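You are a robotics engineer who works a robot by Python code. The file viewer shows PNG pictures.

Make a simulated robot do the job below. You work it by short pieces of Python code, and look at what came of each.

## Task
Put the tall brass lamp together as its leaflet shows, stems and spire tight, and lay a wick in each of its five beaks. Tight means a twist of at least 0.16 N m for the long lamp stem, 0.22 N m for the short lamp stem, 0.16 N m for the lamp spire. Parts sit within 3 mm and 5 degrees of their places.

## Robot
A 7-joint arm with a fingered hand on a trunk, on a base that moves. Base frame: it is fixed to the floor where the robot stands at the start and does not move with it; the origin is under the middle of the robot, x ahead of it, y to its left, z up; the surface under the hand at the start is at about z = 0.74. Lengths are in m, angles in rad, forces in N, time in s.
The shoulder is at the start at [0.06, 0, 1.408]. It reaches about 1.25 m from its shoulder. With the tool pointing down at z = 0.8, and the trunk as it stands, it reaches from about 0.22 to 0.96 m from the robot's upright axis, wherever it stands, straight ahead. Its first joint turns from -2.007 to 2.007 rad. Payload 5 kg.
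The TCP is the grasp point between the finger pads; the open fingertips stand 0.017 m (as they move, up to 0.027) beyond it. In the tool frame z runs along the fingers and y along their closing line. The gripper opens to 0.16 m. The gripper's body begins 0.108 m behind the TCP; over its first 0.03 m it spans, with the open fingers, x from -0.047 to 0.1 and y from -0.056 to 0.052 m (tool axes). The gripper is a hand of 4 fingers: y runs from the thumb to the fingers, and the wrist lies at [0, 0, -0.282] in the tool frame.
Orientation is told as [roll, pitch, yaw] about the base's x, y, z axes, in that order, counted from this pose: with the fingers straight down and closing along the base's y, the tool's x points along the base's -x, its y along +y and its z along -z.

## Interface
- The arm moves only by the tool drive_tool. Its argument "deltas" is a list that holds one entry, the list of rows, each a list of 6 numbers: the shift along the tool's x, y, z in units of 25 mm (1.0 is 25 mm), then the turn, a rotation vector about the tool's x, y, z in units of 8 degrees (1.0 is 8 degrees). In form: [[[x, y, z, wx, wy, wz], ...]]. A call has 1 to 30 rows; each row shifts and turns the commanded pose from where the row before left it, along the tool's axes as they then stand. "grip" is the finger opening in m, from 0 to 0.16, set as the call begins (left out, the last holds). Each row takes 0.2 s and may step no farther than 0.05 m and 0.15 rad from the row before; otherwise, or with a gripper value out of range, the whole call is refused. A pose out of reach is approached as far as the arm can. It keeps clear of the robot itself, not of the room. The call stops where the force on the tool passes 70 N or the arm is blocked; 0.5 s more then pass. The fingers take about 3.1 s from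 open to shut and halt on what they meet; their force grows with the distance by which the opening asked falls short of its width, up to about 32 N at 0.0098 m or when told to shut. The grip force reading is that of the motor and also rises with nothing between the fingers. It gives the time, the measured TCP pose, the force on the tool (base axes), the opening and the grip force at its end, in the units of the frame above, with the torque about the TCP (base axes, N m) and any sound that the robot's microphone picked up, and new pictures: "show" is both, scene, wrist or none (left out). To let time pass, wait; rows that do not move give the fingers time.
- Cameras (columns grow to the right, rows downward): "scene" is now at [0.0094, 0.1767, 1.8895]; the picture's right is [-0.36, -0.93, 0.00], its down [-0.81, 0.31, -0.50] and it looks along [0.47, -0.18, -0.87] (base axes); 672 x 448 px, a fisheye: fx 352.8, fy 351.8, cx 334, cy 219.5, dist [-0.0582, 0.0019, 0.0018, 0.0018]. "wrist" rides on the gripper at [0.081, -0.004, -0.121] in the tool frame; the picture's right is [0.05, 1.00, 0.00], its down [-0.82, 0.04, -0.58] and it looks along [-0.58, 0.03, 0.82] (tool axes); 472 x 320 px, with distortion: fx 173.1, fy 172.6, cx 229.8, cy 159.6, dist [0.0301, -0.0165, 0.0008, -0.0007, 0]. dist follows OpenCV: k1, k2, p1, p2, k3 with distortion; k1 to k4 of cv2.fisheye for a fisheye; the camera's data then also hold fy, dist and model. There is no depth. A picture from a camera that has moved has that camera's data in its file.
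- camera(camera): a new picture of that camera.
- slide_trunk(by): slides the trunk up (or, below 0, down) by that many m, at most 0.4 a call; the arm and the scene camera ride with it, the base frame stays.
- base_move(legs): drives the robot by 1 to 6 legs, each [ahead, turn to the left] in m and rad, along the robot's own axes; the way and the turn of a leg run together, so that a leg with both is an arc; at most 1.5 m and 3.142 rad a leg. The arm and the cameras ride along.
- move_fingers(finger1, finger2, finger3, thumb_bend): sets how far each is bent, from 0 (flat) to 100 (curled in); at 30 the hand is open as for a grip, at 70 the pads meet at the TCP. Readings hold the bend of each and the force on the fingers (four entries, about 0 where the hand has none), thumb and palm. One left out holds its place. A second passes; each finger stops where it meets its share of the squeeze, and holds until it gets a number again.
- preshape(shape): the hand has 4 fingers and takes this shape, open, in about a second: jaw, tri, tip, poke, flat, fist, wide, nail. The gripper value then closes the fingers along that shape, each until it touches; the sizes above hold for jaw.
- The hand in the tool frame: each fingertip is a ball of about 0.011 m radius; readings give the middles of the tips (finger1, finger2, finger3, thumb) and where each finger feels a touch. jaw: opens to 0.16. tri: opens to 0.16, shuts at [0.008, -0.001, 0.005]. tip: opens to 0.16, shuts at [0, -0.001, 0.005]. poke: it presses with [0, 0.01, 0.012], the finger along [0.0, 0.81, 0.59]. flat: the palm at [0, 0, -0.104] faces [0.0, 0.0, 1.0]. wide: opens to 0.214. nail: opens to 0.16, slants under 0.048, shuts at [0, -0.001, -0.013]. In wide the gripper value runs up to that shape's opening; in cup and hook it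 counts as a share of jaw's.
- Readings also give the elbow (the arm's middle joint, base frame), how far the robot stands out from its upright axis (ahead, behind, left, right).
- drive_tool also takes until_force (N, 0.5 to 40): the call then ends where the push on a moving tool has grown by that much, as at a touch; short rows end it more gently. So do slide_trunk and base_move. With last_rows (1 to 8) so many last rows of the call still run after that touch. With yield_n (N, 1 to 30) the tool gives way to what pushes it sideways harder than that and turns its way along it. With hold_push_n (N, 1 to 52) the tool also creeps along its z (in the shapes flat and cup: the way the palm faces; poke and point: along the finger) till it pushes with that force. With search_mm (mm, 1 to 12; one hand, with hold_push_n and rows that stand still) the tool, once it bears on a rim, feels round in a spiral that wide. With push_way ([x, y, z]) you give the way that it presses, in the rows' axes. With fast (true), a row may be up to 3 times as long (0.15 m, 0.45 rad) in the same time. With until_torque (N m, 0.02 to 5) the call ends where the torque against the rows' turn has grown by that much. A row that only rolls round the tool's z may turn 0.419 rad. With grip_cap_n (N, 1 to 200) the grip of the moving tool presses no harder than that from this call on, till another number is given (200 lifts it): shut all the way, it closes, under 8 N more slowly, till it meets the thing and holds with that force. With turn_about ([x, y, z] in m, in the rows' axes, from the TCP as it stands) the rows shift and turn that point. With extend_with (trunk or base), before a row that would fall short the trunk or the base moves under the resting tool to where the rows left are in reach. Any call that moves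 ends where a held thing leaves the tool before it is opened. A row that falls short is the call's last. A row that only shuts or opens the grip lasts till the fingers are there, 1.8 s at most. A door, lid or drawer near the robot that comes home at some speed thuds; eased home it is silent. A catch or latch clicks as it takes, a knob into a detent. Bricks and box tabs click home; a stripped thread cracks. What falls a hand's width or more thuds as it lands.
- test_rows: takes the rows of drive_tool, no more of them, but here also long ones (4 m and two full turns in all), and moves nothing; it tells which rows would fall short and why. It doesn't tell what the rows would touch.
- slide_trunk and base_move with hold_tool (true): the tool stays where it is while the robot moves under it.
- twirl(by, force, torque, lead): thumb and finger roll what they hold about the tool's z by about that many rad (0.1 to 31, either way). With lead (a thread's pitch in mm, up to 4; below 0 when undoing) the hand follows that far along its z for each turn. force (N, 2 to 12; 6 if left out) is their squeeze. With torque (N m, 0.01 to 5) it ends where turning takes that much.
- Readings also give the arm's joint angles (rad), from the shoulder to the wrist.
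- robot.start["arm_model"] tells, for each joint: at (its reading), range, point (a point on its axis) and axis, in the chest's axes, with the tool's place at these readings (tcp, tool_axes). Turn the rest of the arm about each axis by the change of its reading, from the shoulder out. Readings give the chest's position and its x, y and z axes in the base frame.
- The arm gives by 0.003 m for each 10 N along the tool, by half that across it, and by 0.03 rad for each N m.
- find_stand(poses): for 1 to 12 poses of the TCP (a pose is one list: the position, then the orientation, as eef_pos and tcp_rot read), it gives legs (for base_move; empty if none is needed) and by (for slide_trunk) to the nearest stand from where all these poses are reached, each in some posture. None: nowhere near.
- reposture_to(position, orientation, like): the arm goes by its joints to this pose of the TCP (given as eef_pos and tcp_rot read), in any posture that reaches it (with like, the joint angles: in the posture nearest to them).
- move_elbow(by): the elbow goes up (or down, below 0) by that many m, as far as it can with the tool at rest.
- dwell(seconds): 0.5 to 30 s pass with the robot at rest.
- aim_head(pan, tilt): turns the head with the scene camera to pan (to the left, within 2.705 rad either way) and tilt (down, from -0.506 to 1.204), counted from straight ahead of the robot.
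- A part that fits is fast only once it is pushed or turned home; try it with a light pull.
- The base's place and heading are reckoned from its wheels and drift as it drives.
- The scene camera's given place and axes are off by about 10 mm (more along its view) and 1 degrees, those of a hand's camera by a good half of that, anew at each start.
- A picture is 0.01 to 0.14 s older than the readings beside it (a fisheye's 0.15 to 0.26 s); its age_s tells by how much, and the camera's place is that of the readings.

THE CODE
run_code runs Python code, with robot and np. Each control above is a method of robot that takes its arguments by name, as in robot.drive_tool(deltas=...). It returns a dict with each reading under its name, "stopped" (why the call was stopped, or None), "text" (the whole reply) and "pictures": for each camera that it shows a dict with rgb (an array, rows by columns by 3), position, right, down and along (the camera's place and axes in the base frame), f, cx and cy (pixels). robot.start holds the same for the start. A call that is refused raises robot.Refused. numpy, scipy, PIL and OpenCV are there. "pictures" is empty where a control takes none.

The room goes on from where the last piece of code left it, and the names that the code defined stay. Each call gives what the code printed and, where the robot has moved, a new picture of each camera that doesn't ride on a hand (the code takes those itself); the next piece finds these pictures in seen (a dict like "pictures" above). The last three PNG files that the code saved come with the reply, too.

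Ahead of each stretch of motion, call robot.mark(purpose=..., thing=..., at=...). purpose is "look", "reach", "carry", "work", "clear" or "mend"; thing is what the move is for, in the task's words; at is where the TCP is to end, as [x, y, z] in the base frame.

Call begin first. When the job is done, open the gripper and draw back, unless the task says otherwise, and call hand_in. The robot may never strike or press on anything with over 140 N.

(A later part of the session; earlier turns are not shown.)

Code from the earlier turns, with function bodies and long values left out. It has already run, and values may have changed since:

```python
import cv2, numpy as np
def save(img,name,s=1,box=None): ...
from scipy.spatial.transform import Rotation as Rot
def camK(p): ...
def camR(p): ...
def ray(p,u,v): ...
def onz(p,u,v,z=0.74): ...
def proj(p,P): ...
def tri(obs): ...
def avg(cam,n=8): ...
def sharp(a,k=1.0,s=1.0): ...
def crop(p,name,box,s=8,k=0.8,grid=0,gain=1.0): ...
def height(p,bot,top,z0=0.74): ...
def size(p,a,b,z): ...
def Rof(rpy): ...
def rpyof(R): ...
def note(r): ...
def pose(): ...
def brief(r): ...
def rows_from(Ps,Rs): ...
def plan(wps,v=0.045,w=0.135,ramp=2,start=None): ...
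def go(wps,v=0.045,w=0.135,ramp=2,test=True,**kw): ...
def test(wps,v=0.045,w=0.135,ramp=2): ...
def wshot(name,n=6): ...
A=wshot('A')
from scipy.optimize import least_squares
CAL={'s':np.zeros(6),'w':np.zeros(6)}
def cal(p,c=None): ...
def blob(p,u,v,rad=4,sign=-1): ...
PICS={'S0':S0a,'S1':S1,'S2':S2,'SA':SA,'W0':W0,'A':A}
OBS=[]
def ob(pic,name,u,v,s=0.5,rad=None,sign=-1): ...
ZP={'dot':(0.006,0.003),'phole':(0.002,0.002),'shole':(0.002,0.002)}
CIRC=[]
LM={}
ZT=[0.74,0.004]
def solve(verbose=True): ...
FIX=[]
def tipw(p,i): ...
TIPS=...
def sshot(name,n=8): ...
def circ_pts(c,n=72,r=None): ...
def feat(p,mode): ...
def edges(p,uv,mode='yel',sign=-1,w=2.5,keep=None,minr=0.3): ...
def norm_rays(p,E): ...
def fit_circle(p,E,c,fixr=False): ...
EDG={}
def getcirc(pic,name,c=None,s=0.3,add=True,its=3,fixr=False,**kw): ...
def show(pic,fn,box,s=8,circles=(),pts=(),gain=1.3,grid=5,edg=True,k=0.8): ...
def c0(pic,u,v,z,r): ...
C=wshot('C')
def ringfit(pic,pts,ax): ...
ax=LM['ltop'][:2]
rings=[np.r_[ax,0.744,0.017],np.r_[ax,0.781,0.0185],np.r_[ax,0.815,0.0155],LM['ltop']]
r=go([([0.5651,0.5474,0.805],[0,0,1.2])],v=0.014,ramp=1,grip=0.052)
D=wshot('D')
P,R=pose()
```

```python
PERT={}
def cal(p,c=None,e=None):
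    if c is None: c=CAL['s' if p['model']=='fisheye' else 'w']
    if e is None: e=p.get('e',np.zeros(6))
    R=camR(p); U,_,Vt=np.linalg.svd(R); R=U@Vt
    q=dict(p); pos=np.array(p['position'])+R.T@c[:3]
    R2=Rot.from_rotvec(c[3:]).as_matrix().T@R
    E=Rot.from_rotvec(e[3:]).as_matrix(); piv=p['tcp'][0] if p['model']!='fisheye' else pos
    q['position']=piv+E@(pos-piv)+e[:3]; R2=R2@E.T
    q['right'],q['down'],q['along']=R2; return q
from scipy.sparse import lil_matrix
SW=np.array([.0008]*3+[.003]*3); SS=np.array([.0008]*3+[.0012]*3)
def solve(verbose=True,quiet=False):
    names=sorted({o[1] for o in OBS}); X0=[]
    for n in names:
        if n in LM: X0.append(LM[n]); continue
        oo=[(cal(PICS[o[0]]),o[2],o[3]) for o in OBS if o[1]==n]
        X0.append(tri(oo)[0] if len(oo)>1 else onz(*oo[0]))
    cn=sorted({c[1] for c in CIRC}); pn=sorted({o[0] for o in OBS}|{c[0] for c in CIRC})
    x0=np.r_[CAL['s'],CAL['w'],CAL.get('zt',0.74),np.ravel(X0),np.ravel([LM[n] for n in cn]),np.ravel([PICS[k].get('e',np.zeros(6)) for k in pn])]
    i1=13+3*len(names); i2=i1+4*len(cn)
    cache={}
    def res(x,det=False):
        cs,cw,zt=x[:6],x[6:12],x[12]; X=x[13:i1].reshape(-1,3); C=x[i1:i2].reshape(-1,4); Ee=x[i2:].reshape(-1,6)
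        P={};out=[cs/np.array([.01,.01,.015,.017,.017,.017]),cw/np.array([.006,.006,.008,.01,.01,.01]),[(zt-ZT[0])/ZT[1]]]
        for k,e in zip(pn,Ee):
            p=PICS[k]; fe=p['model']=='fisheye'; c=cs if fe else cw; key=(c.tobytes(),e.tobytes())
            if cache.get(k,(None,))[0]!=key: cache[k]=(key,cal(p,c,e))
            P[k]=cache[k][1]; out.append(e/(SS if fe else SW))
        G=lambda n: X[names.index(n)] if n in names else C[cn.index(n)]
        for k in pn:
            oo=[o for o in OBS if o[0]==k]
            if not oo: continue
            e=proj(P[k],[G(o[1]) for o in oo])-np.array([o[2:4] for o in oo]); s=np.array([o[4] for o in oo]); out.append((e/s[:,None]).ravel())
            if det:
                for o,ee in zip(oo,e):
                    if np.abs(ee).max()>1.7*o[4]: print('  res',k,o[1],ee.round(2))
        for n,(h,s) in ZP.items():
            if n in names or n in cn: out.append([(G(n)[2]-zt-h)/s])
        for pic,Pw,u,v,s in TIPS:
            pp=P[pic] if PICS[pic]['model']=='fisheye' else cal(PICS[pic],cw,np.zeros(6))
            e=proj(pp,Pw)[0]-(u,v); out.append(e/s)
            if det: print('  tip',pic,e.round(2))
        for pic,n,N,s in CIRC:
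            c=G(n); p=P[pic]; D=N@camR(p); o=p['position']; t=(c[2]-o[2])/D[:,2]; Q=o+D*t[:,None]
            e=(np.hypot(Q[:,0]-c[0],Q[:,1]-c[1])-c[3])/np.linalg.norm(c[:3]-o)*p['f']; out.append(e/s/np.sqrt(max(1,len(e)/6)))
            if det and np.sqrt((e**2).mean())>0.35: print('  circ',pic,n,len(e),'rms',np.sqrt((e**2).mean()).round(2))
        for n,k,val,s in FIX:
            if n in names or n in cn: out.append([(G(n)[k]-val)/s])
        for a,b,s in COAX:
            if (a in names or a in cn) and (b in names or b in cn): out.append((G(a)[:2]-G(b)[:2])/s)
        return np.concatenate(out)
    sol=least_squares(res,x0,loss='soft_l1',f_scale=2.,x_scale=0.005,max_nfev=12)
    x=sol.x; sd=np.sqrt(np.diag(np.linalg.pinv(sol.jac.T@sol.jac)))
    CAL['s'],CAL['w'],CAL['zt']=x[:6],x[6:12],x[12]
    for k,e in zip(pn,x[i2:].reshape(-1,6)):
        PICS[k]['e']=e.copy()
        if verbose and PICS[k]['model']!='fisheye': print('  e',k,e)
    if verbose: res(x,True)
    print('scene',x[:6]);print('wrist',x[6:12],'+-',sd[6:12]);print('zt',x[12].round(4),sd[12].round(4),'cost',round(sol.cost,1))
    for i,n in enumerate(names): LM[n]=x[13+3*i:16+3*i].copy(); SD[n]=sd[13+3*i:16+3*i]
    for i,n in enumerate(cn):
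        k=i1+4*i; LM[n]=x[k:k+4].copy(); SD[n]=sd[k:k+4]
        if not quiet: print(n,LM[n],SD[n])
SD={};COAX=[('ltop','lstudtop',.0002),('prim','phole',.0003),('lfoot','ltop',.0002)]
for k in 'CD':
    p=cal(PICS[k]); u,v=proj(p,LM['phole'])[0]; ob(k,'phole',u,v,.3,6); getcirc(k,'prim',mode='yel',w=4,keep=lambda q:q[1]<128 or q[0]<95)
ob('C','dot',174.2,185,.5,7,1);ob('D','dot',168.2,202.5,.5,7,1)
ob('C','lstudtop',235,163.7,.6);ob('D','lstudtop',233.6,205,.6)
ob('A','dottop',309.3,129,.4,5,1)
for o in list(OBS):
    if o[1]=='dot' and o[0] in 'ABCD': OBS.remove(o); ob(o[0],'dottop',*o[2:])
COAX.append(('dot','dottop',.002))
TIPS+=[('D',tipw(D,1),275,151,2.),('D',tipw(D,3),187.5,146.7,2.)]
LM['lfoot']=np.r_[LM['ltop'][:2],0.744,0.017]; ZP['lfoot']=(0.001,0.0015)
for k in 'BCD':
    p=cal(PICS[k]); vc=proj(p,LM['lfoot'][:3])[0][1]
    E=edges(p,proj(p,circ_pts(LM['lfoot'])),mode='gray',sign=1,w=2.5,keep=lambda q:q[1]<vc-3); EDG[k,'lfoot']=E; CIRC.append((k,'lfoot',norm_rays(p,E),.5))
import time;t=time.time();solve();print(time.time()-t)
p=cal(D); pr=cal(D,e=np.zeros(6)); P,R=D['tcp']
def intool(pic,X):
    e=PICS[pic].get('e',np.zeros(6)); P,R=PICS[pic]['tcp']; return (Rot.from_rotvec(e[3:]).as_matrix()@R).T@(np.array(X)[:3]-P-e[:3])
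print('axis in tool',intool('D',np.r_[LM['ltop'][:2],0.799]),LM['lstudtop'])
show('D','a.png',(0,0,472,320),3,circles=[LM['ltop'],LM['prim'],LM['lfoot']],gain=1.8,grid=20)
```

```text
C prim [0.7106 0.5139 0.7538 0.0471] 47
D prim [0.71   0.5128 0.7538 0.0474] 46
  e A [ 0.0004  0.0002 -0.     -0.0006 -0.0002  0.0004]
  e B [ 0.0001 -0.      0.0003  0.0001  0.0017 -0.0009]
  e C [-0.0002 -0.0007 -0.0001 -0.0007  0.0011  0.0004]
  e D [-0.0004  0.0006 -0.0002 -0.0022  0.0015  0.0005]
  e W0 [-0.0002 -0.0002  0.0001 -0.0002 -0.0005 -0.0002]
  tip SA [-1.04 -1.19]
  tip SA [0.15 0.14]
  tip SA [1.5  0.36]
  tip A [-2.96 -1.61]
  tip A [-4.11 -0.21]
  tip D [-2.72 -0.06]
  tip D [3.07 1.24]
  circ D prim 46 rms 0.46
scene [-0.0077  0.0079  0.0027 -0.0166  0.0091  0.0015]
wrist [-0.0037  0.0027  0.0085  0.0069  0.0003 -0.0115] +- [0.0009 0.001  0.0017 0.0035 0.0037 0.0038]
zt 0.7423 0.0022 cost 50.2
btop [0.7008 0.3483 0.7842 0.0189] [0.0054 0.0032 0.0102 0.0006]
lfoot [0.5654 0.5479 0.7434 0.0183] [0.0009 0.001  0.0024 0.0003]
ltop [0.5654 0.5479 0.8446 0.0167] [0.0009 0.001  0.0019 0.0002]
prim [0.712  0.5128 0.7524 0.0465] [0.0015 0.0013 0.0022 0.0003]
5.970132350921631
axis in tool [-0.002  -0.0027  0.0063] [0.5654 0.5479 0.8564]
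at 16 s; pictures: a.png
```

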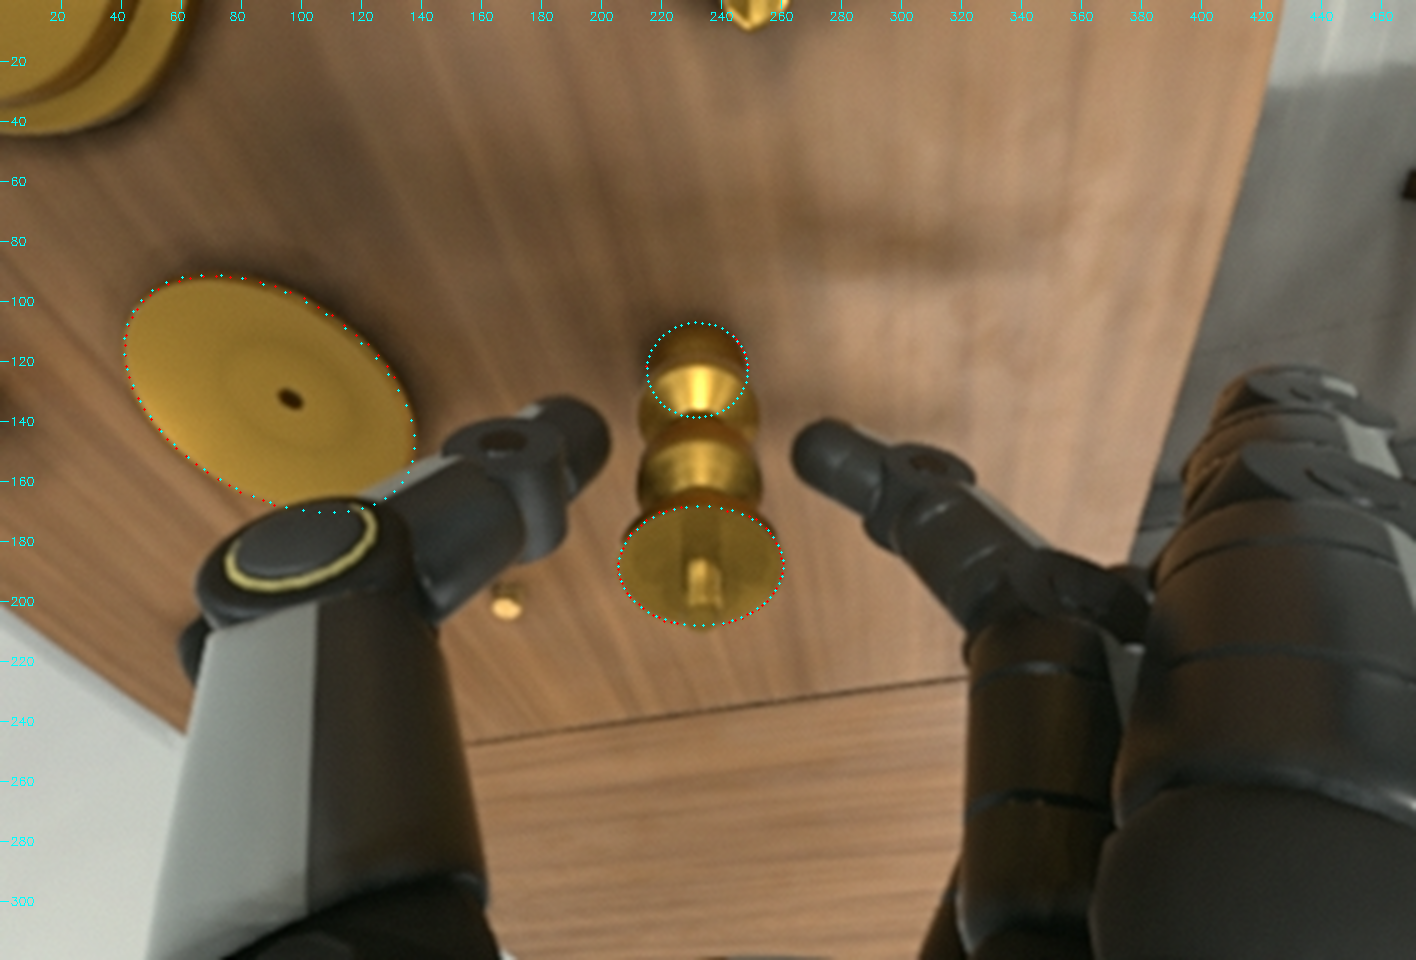

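```python
def drive(rows,**kw):
    r=note(robot.drive_tool(deltas=[[list(map(float,x)) for x in rows]],**kw)); brief(r); return r
Z=[0,0,0,0,0,0]
r=drive([[-0.002/.025,-0.0018/.025,0,0,0,0],Z,Z,Z,Z,Z],grip=0.0,grip_cap_n=6)
print(r['fingertips'],r['finger forces'])
E1=wshot('E1'); PICS['E1']=E1
show('E1','a.png',(150,80,320,230),7,circles=[LM['ltop'],LM['lfoot']],gain=1.8)
```

```text
t 17.4 stop None pos [0.5651, 0.5465, 0.8052] rot [0.003, -0.002, 1.198] F [1.1, 0.2, 0.6] T [0.01, 0.01, 0.02] w 0.0263 ff 6.0 q [-0.44, 0.981, 0.588, 1.553, -0.677, 0.819, -1.475]
   | mean force: [0.58, -0.21, -0.13]
   | touch: [-, [-0.0007, 0.0151, -0.0023], -, [0.0013, -0.0133, -0.0074]]
   | joints allow a turn about the tool's z of: [5.585, -1.745]
[[0.0292, 0.1078, -0.0019], [0.0, 0.0223, 0.0042], [-0.0296, 0.1075, -0.0018], [0.0, -0.0195, 0.0026]] [0.1, 1.4, 0.0, 0.0, 2.1, 0.0]
at 17 s; pictures: scene, a.png
```

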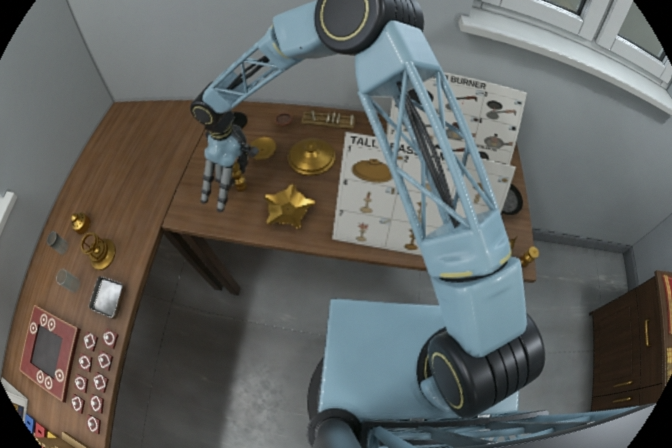

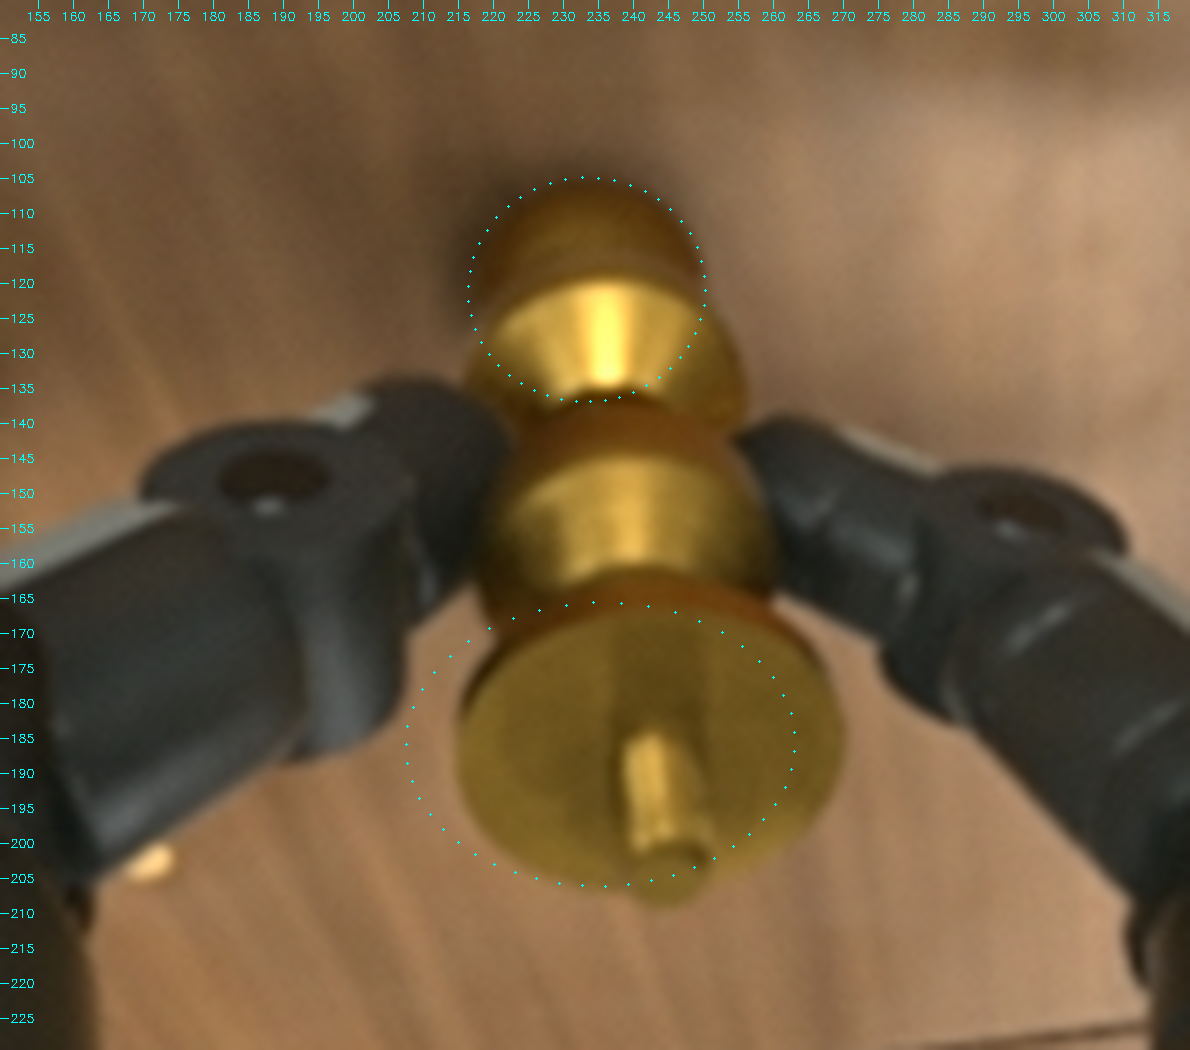

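```python
robot.mark(purpose='reach',thing='long lamp stem',at=[0.567,0.546,0.801])
r=drive([[0,-0.001/.025,0.002/.025,0,0,0],[0,-0.001/.025,0.002/.025,0,0,0],Z,Z,Z],grip=0.0,grip_cap_n=8)
print(r['fingertips'],r['finger forces'])
E2=wshot('E2'); PICS['E2']=E2
show('E2','a.png',(150,80,320,230),7,circles=[LM['ltop'],LM['lfoot']],gain=1.8)
```

```text
t 18.6 stop None pos [0.5672, 0.5455, 0.8019] rot [0.004, -0.002, 1.198] F [-0.1, 0.9, 1.9] T [0.02, 0.09, -0.02] w 0.019 ff 8.1 q [-0.436, 0.984, 0.588, 1.552, -0.677, 0.817, -1.478]
   | mean force: [0.28, 0.42, 1.69]
   | touch: [-, [0.0003, 0.012, 0.0038], -, [0.001, -0.0112, -0.0075]]
   | joints allow a turn about the tool's z of: [5.585, -1.745]
[[0.0296, 0.1027, 0.001], [0.0004, 0.0196, 0.0056], [-0.0305, 0.0998, 0.0024], [-0.0006, -0.0172, 0.0033]] [0.1, 6.2, 0.1, 0.0, 5.3, 0.0]
at 19 s; pictures: scene, a.png
```

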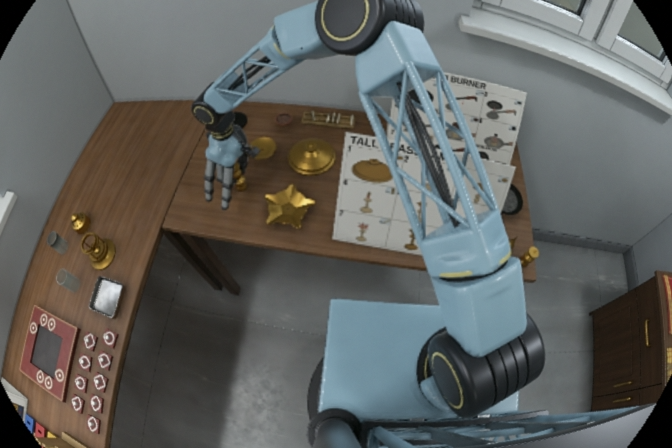

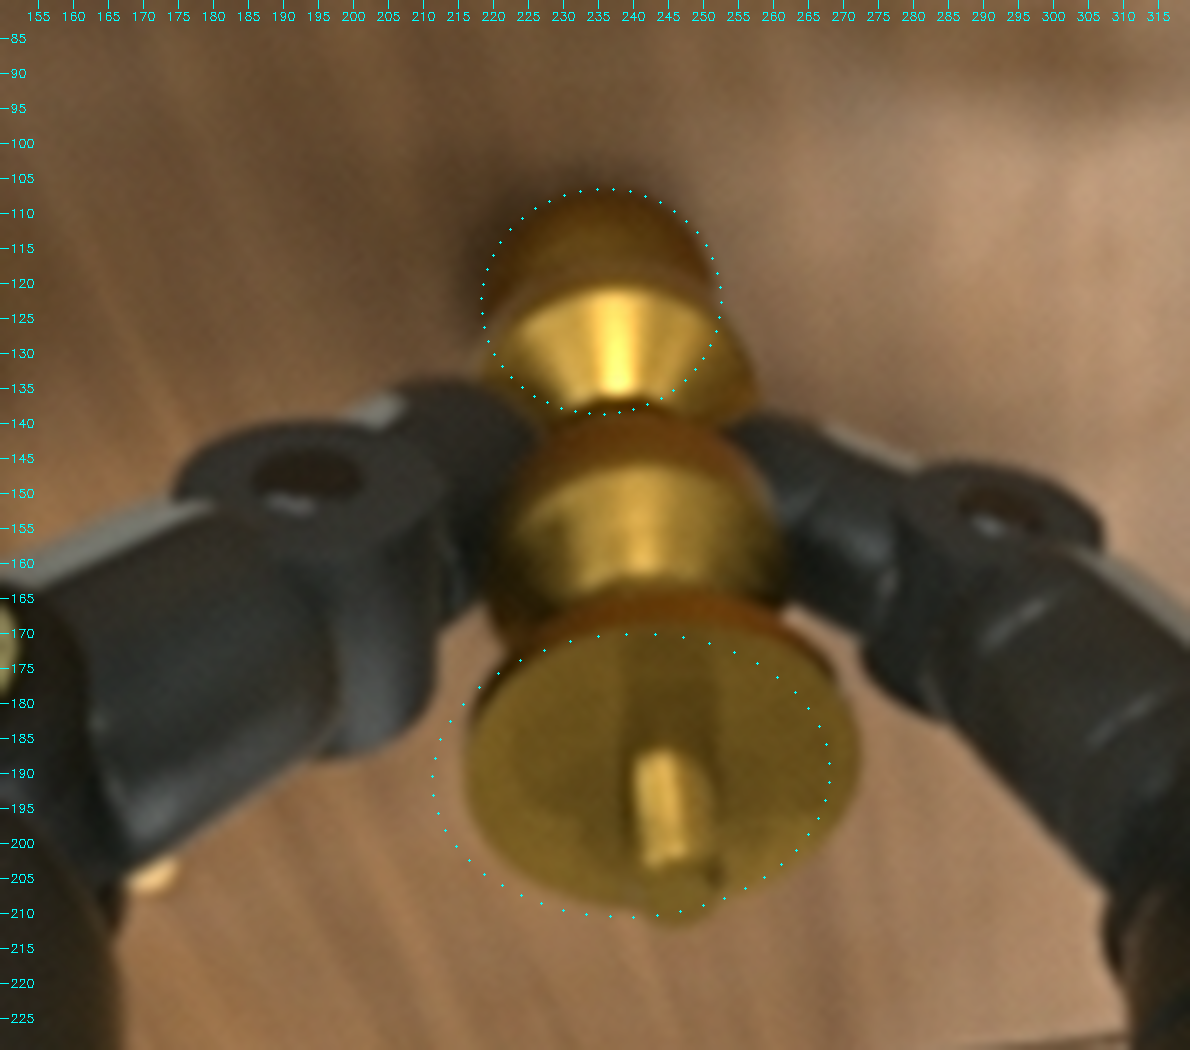

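```python
r=drive([[0,-0.0015/.025,0,0,0,0],Z,Z,Z],grip=0.0,grip_cap_n=20)
print(r['fingertips'],r['finger forces'])
E3=wshot('E3'); PICS['E3']=E3
show('E3','a.png',(170,90,310,230),7,circles=[LM['ltop'],LM['lfoot']],gain=1.8)
```

```text
t 19.9 stop None pos [0.5672, 0.5451, 0.8018] rot [0.011, -0.002, 1.201] F [-2.7, 0.4, 0.9] T [0.1, 0.2, 0.04] w 0.0179 ff 20.2 q [-0.431, 0.986, 0.592, 1.55, -0.672, 0.82, -1.485]
   | mean force: [-2.43, 1.33, 1.02]
   | touch: [-, [0.0007, 0.0145, 0.0077], -, [0.0011, -0.0091, -0.0051]]
   | joints allow a turn about the tool's z of: [5.585, -1.745]
[[0.0295, 0.1073, -0.0011], [0.0004, 0.0196, 0.0056], [-0.0297, 0.0944, 0.0048], [-0.0002, -0.015, 0.0034]] [0.0, 18.8, 0.0, 0.0, 14.6, 0.1]
at 20 s; pictures: scene, a.png
```

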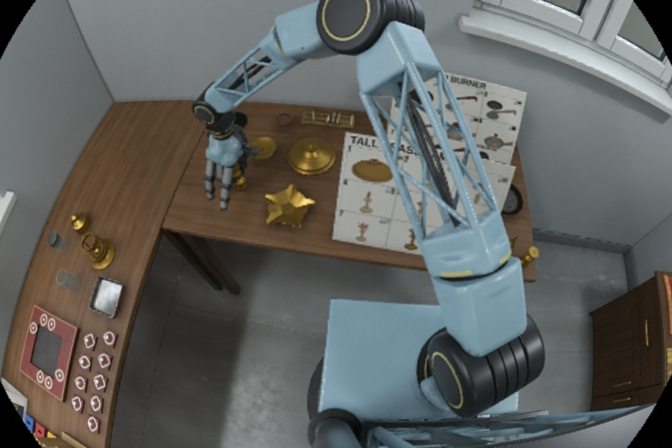

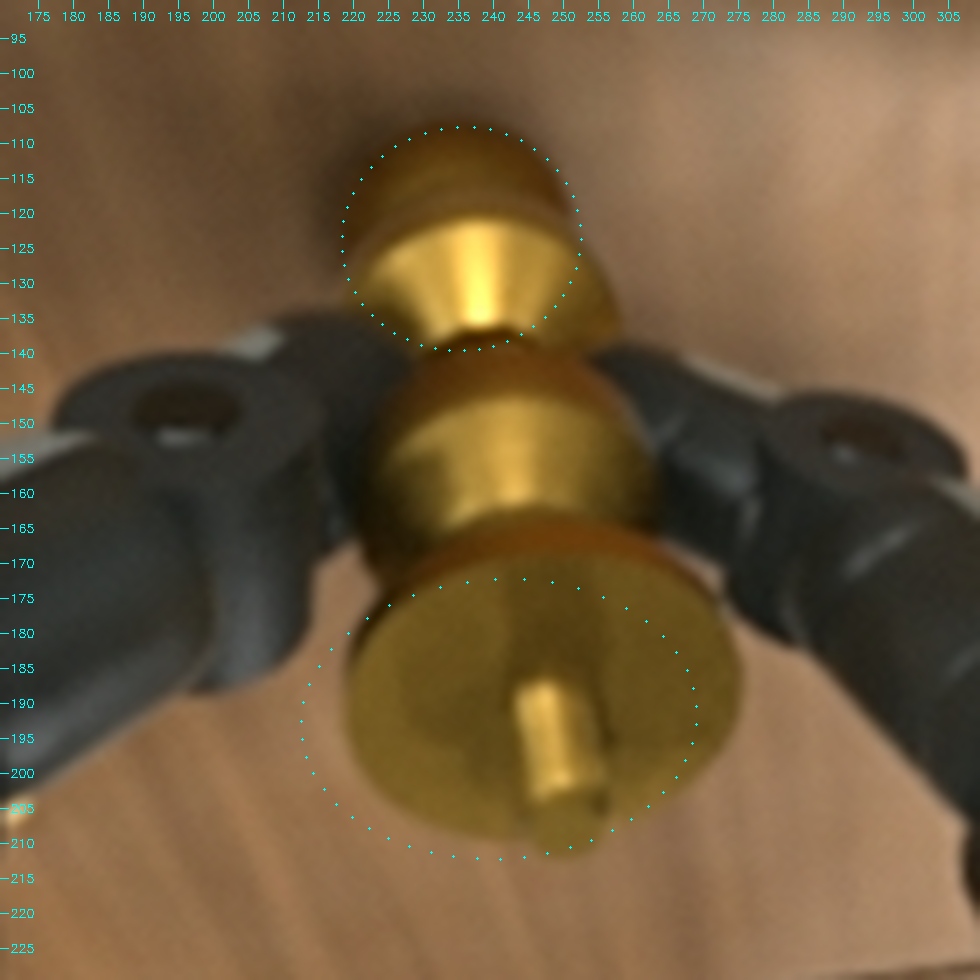

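```python
robot.mark(purpose='carry',thing='long lamp stem',at=[0.699,0.349,0.845])
r=go([([0.568,0.544,0.835],[0,0,1.2]),([0.60,0.50,0.885],[0,0,1.2]),([0.675,0.385,0.89],[0,0,1.2])],v=0.03,grip_cap_n=14)
print(r['fingertips'],r['finger forces'])
F1=wshot('F1'); PICS['F1']=F1; SF1=sshot('SF1')
show('F1','a.png',(0,0,472,320),3,gain=1.5,grid=20)
show('SF1','b.png',(250,80,360,190),9,gain=1.4)
```

```text
t 22.3 stop None pos [0.6779, 0.3849, 0.8919] rot [-0.007, 0.001, 1.2] F [0.9, 0.2, -4.3] T [0.04, -0.03, 0.02] w 0.0164 ff 14.1 q [-0.131, 0.843, 0.641, 1.611, -0.618, 0.895, -1.763]
   | touch: [-, [0.0, 0.0143, 0.0027], -, [0.001, -0.0069, -0.0019]]
   | joints allow a turn about the tool's z of: [5.934, -1.571]
[[0.0299, 0.0946, 0.004], [0.0004, 0.0196, 0.0056], [-0.0297, 0.0944, 0.0048], [-0.0002, -0.015, 0.0034]] [0.0, 12.9, 0.0, 0.1, 11.0, 0.0]
at 22 s; pictures: scene, a.png, b.png
```

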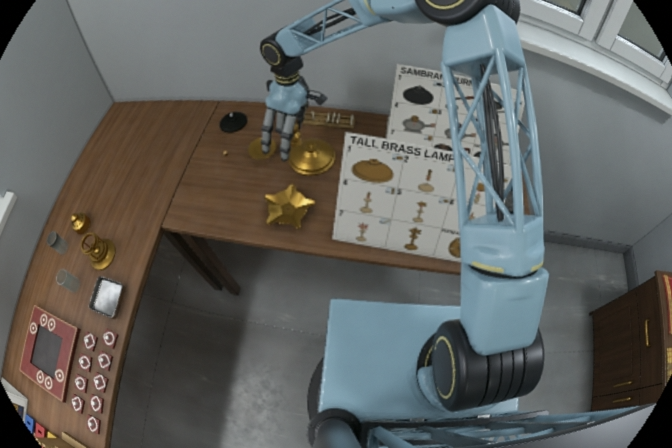

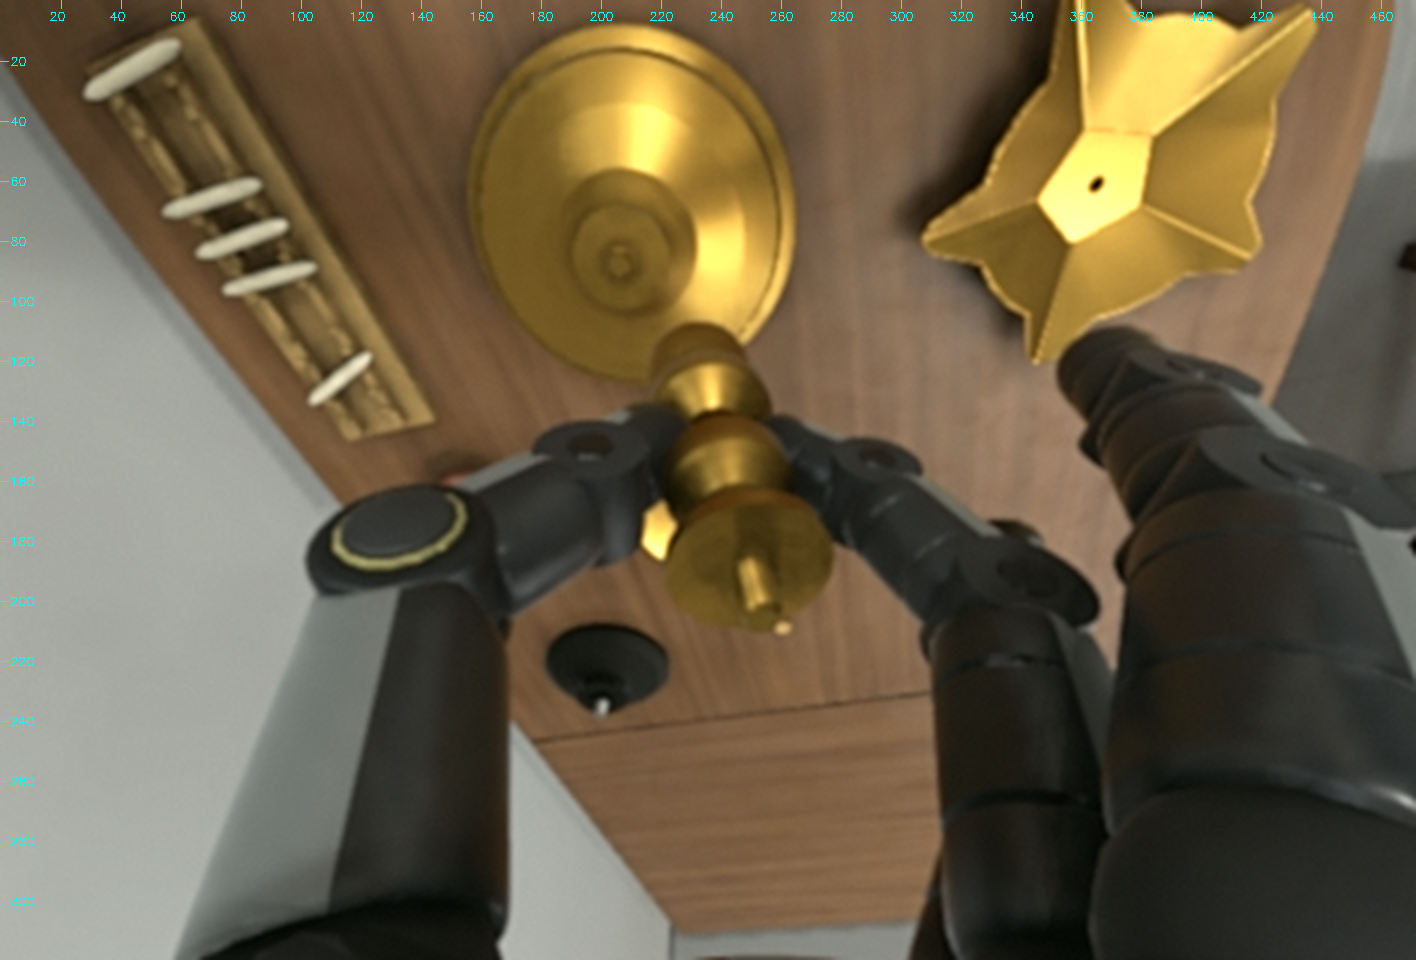

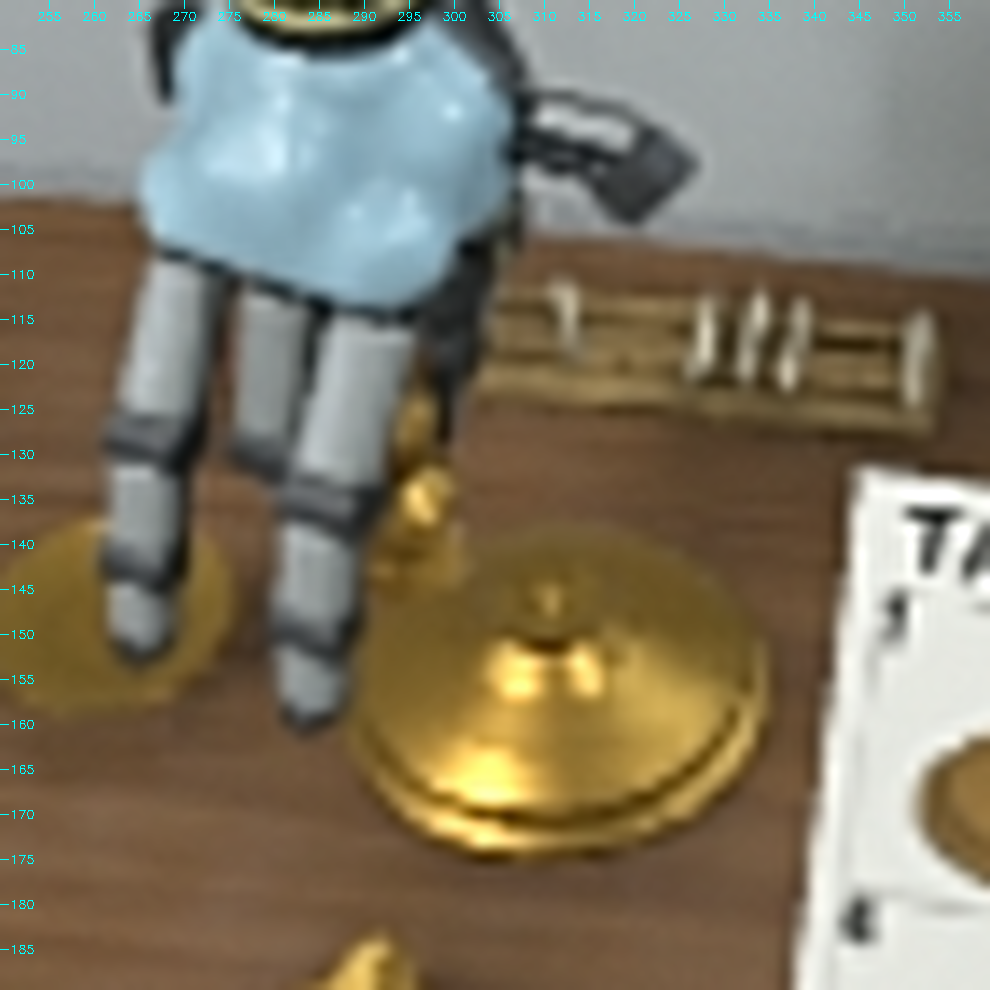

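```python
show('F1','a.png',(195,95,295,220),10,gain=1.7)
show('F1','b.png',(150,0,270,130),9,gain=1.3)
show('F1','c.png',(20,0,150,150),8,gain=1.3)
```

```text
at 22 s; pictures: a.png, b.png, c.png
```

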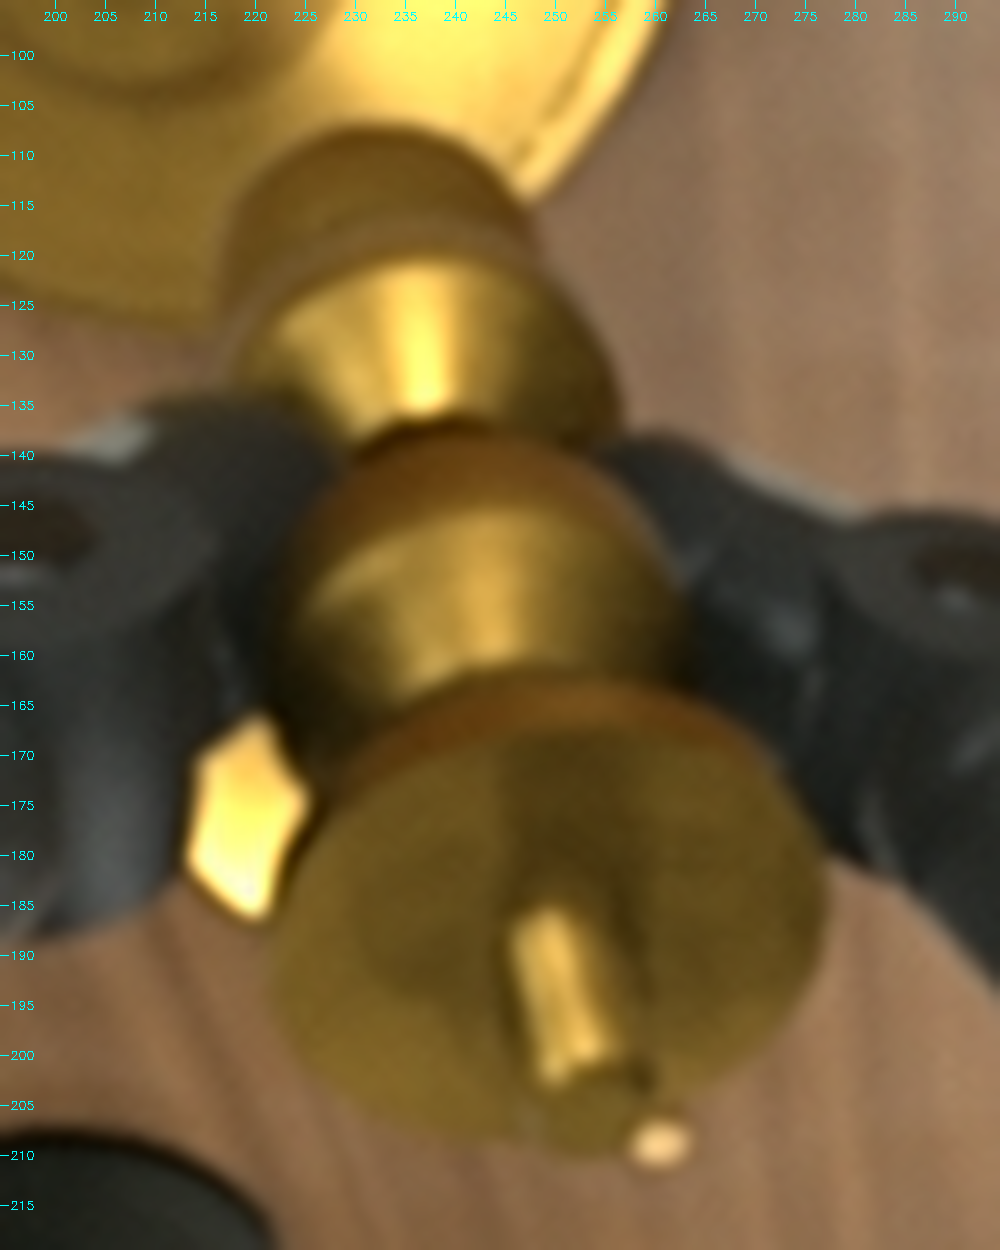

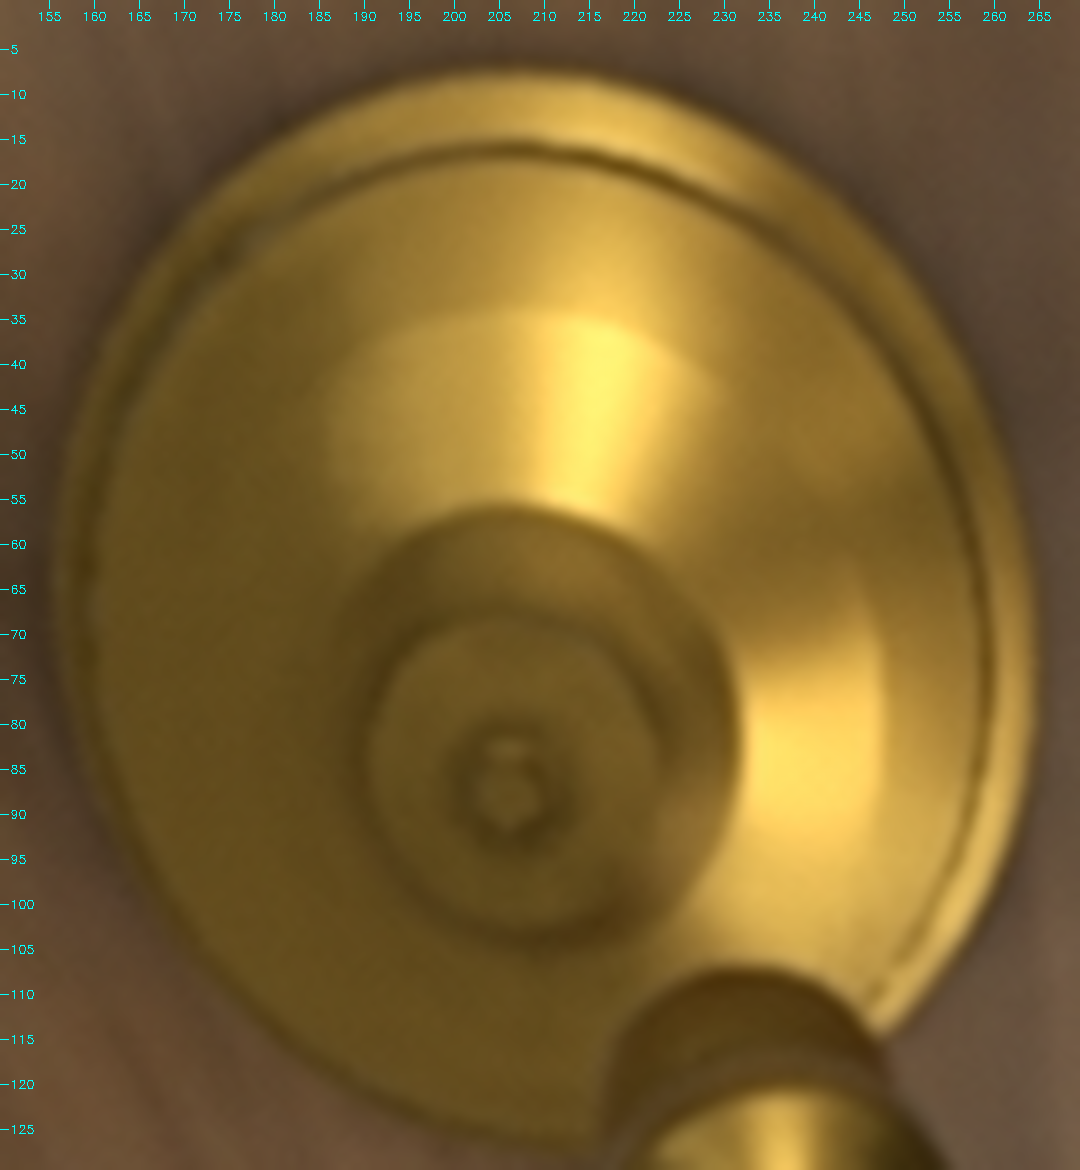

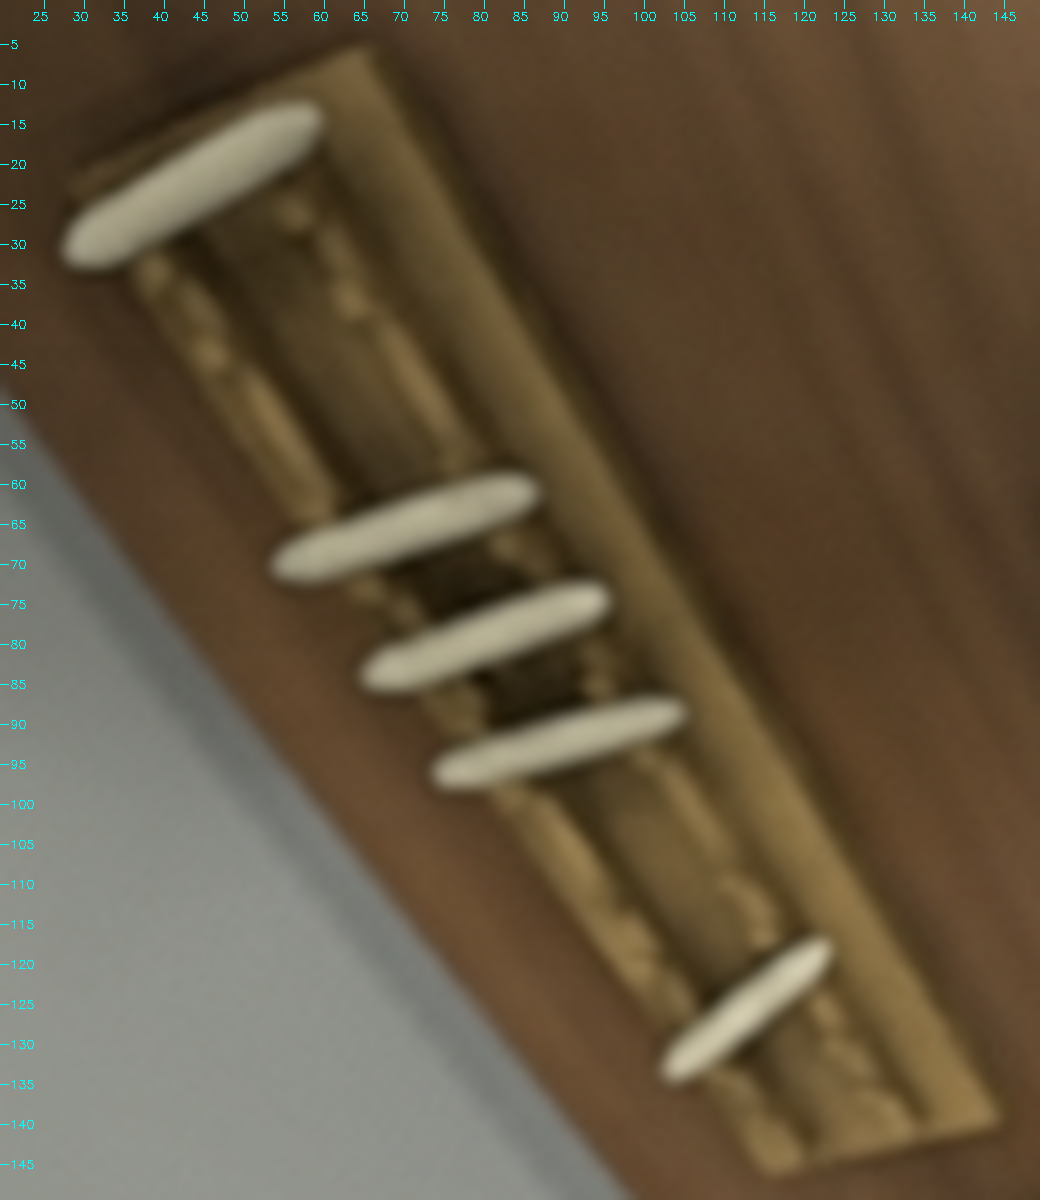

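```python
ob('F1','shole',364.8,61,.4,5); ob('F1','dottop',260.3,208.7,.5); ob('F1','knob',200.3,235,.8)
ob('F1','bstudtop',206,88.2,.5); ob('A','bstudtop',180.2,135.3,1.0)
OBS[:]=[o for o in OBS if not(o[1]=='bstud' and o[0]=='A')]
COAX+=[('btop','bstudtop',.0002),('btop','bstud',.0015),('btop','brim',.0003),('btop','bstep',.0003)]
wk={'w1':((123.3,117.3),(102.3,134.3)),'w2':((105.3,88.3),(73.5,96.7)),'w3':((96,74),(64.7,84)),'w4':((87,60.5),(53.5,70.7)),'w5':((59.7,13.5),(27.5,31.5))}
wkA={'w1':((192,175.5),(198.3,189.2)),'w2':((175.7,173.8),(176.7,187.2)),'w3':((169.2,173.2),(171,186.8)),'w4':((162.8,172.7),(164.5,186.5)),'w5':((144.7,171.2),(148.8,184.8))}
for n in wk:
    for j,s in enumerate('ab'): ob('F1',n+s,*wk[n][j],.7); ob('A',n+s,*wkA[n][j],.6)
    ob('F1',n+'m',*np.mean(wk[n],0),1.2)
getcirc('F1','btop',c0('F1',206.5,85.5,0.784,0.0189),mode='gray',w=2)
LM['brim']=np.r_[LM['btop'][:2],0.745,0.074]
getcirc('F1','brim',mode='yel',w=4,keep=lambda q:not(212<q[0]<250 and q[1]>100))
getcirc('A','brim',mode='yel',w=4); getcirc('SF1','brim',mode='yel',w=3,s=.5,keep=lambda q:q[0]>303 or q[1]>160)
ob('SF1','shole',287.5,208.5,.8); ob('SF1','dot',224.7,152.5,.4,3,1); ob('SF1','bstud',310.5,146.3,.6)
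solve()
print(LM['bstudtop'],SD['bstudtop'])
for n in wk: print(n,LM[n+'a'],LM[n+'b'],np.linalg.norm(LM[n+'a']-LM[n+'b']).round(4))
show('F1','b.png',(150,0,270,130),9,gain=1.3,circles=[LM['btop'],LM['brim']],pts=[LM['bstudtop']])
def toolcam(pic):
    p=cal(PICS[pic],e=np.zeros(6)); P,R=PICS[pic]['tcp']; q=dict(p); q['position']=R.T@(p['position']-P)
    for k in('right','down','along'): q[k]=R.T@p[k]
    return q
def held_fit(pic,rings,pts,x0,free=()):
    # rings: (s,r,pixels); x: foot xyz in tool, tilt ax,ay of the up-axis
    q=toolcam(pic); o=q['position']; Ds=[np.array([ray(q,*e) for e in E]) for s,r,E in rings]
    def ax(x): a=np.array([x[3],x[4],-1.]); return a/np.linalg.norm(a)
    def f(x):
        a=ax(x); out=[]
        for i,((s,r,E),D) in enumerate(zip(rings,Ds)):
            if i in free: rr=x[5+free.index(i)]; out.append([(rr-r)/.0006*.4]); r=rr
            c=x[:3]+s*a; t=((c-o)@a)/(D@a); Q=o+D*t[:,None]; out.append((np.linalg.norm(Q-c,axis=1)-r)/np.linalg.norm(c-o)*q['f'])
        for s,uv in pts: out.append(proj(q,x[:3]+s*a)[0]-uv)
        return np.concatenate(out)
    s=least_squares(f,np.r_[x0,[rings[i][1] for i in free]],x_scale=.001); x=s.x
    print('foot',x[:3],'up',ax(x),'tilt deg',np.degrees(x[3:5]),'r',x[5:],'rms',np.sqrt((s.fun**2).mean()).round(2)); return x[:3],ax(x)
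Hl=LM['ltop'][2]-CAL['zt']; print('H',Hl)
foot,up=held_fit('F1',[(0.001,0.0172,[(216.7,122),(218.5,115),(224,109),(232.5,106.7),(240,108.5),(246,113.5),(248.7,119)]),
 (Hl,LM['ltop'][3],[(221.7,193),(223.5,184),(230,175.5),(240,169.5),(250,167),(260,167.3),(269,170.5),(275,177),(277.3,185),(275,194),(268,201.5),(245,208.3),(235,207.3),(226,202)])],[(Hl+.0118,(253.8,205.5))],[0,0,0.06,0,0],free=(0,))
```

```text
F1 btop [0.6999 0.3494 0.784  0.0192] 61
F1 brim [0.6983 0.3479 0.745  0.074 ] 61
A brim [0.6963 0.3506 0.745  0.0738] 72
SF1 brim [0.6964 0.3493 0.745  0.0743] 55
  e A [ 0.0004  0.0004  0.0004 -0.0011 -0.0013  0.0005]
  e B [ 0.0003 -0.0003  0.0004  0.0001  0.0005 -0.0007]
  e C [-0.     -0.0009 -0.     -0.0012  0.0004  0.0007]
  e D [-0.0002  0.0004 -0.0001 -0.0035  0.0013  0.0006]
  e F1 [-0.0002  0.0008 -0.0006  0.0027  0.0003  0.0001]
  e W0 [-0.0002 -0.0003  0.     -0.0003 -0.0004 -0.0003]
  tip SA [-1.32 -1.01]
  tip SA [-0.08  0.19]
  tip SA [1.25 0.49]
  tip A [-1.84 -1.81]
  tip A [-4.7  -0.43]
  tip D [-1.99 -0.27]
  tip D [3.18 1.03]
  circ D prim 46 rms 0.44
scene [-0.0061  0.0064  0.0036 -0.018   0.0076  0.0023]
wrist [-0.0042  0.003   0.0096  0.008   0.0019 -0.011 ] +- [0.0008 0.001  0.0016 0.003  0.0029 0.0032]
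zt 0.7414 0.002 cost 57.7
brim [0.6987 0.3499 0.7408 0.0747] [0.0011 0.001  0.0021 0.0004]
btop [0.6987 0.35   0.789  0.0186] [0.0011 0.001  0.002  0.0002]
lfoot [0.566  0.5481 0.7425 0.0183] [0.0008 0.001  0.0023 0.0003]
ltop [0.5661 0.5481 0.8441 0.0166] [0.0008 0.001  0.0018 0.0002]
prim [0.7132 0.5132 0.7509 0.0466] [0.0013 0.0011 0.0021 0.0003]
[0.6987 0.35   0.798 ] [0.0011 0.001  0.0028]
w1 [0.841  0.3584 0.7563] [0.8931 0.373  0.7542] 0.0541
w2 [0.8354 0.3162 0.7595] [0.8884 0.312  0.7559] 0.0533
w3 [0.837  0.2979 0.7562] [0.8898 0.2948 0.7527] 0.0529
w4 [0.8351 0.2821 0.7582] [0.8883 0.2774 0.755 ] 0.0535
w5 [0.8321 0.2344 0.7567] [0.8868 0.2325 0.7516] 0.055
H 0.10267260268654554
foot [-0.0002 -0.0003  0.0608] up [ 0.0122  0.0898 -0.9959] tilt deg [0.701  5.1645] r [0.0173] rms 0.28
at 22 s; pictures: b.png
```

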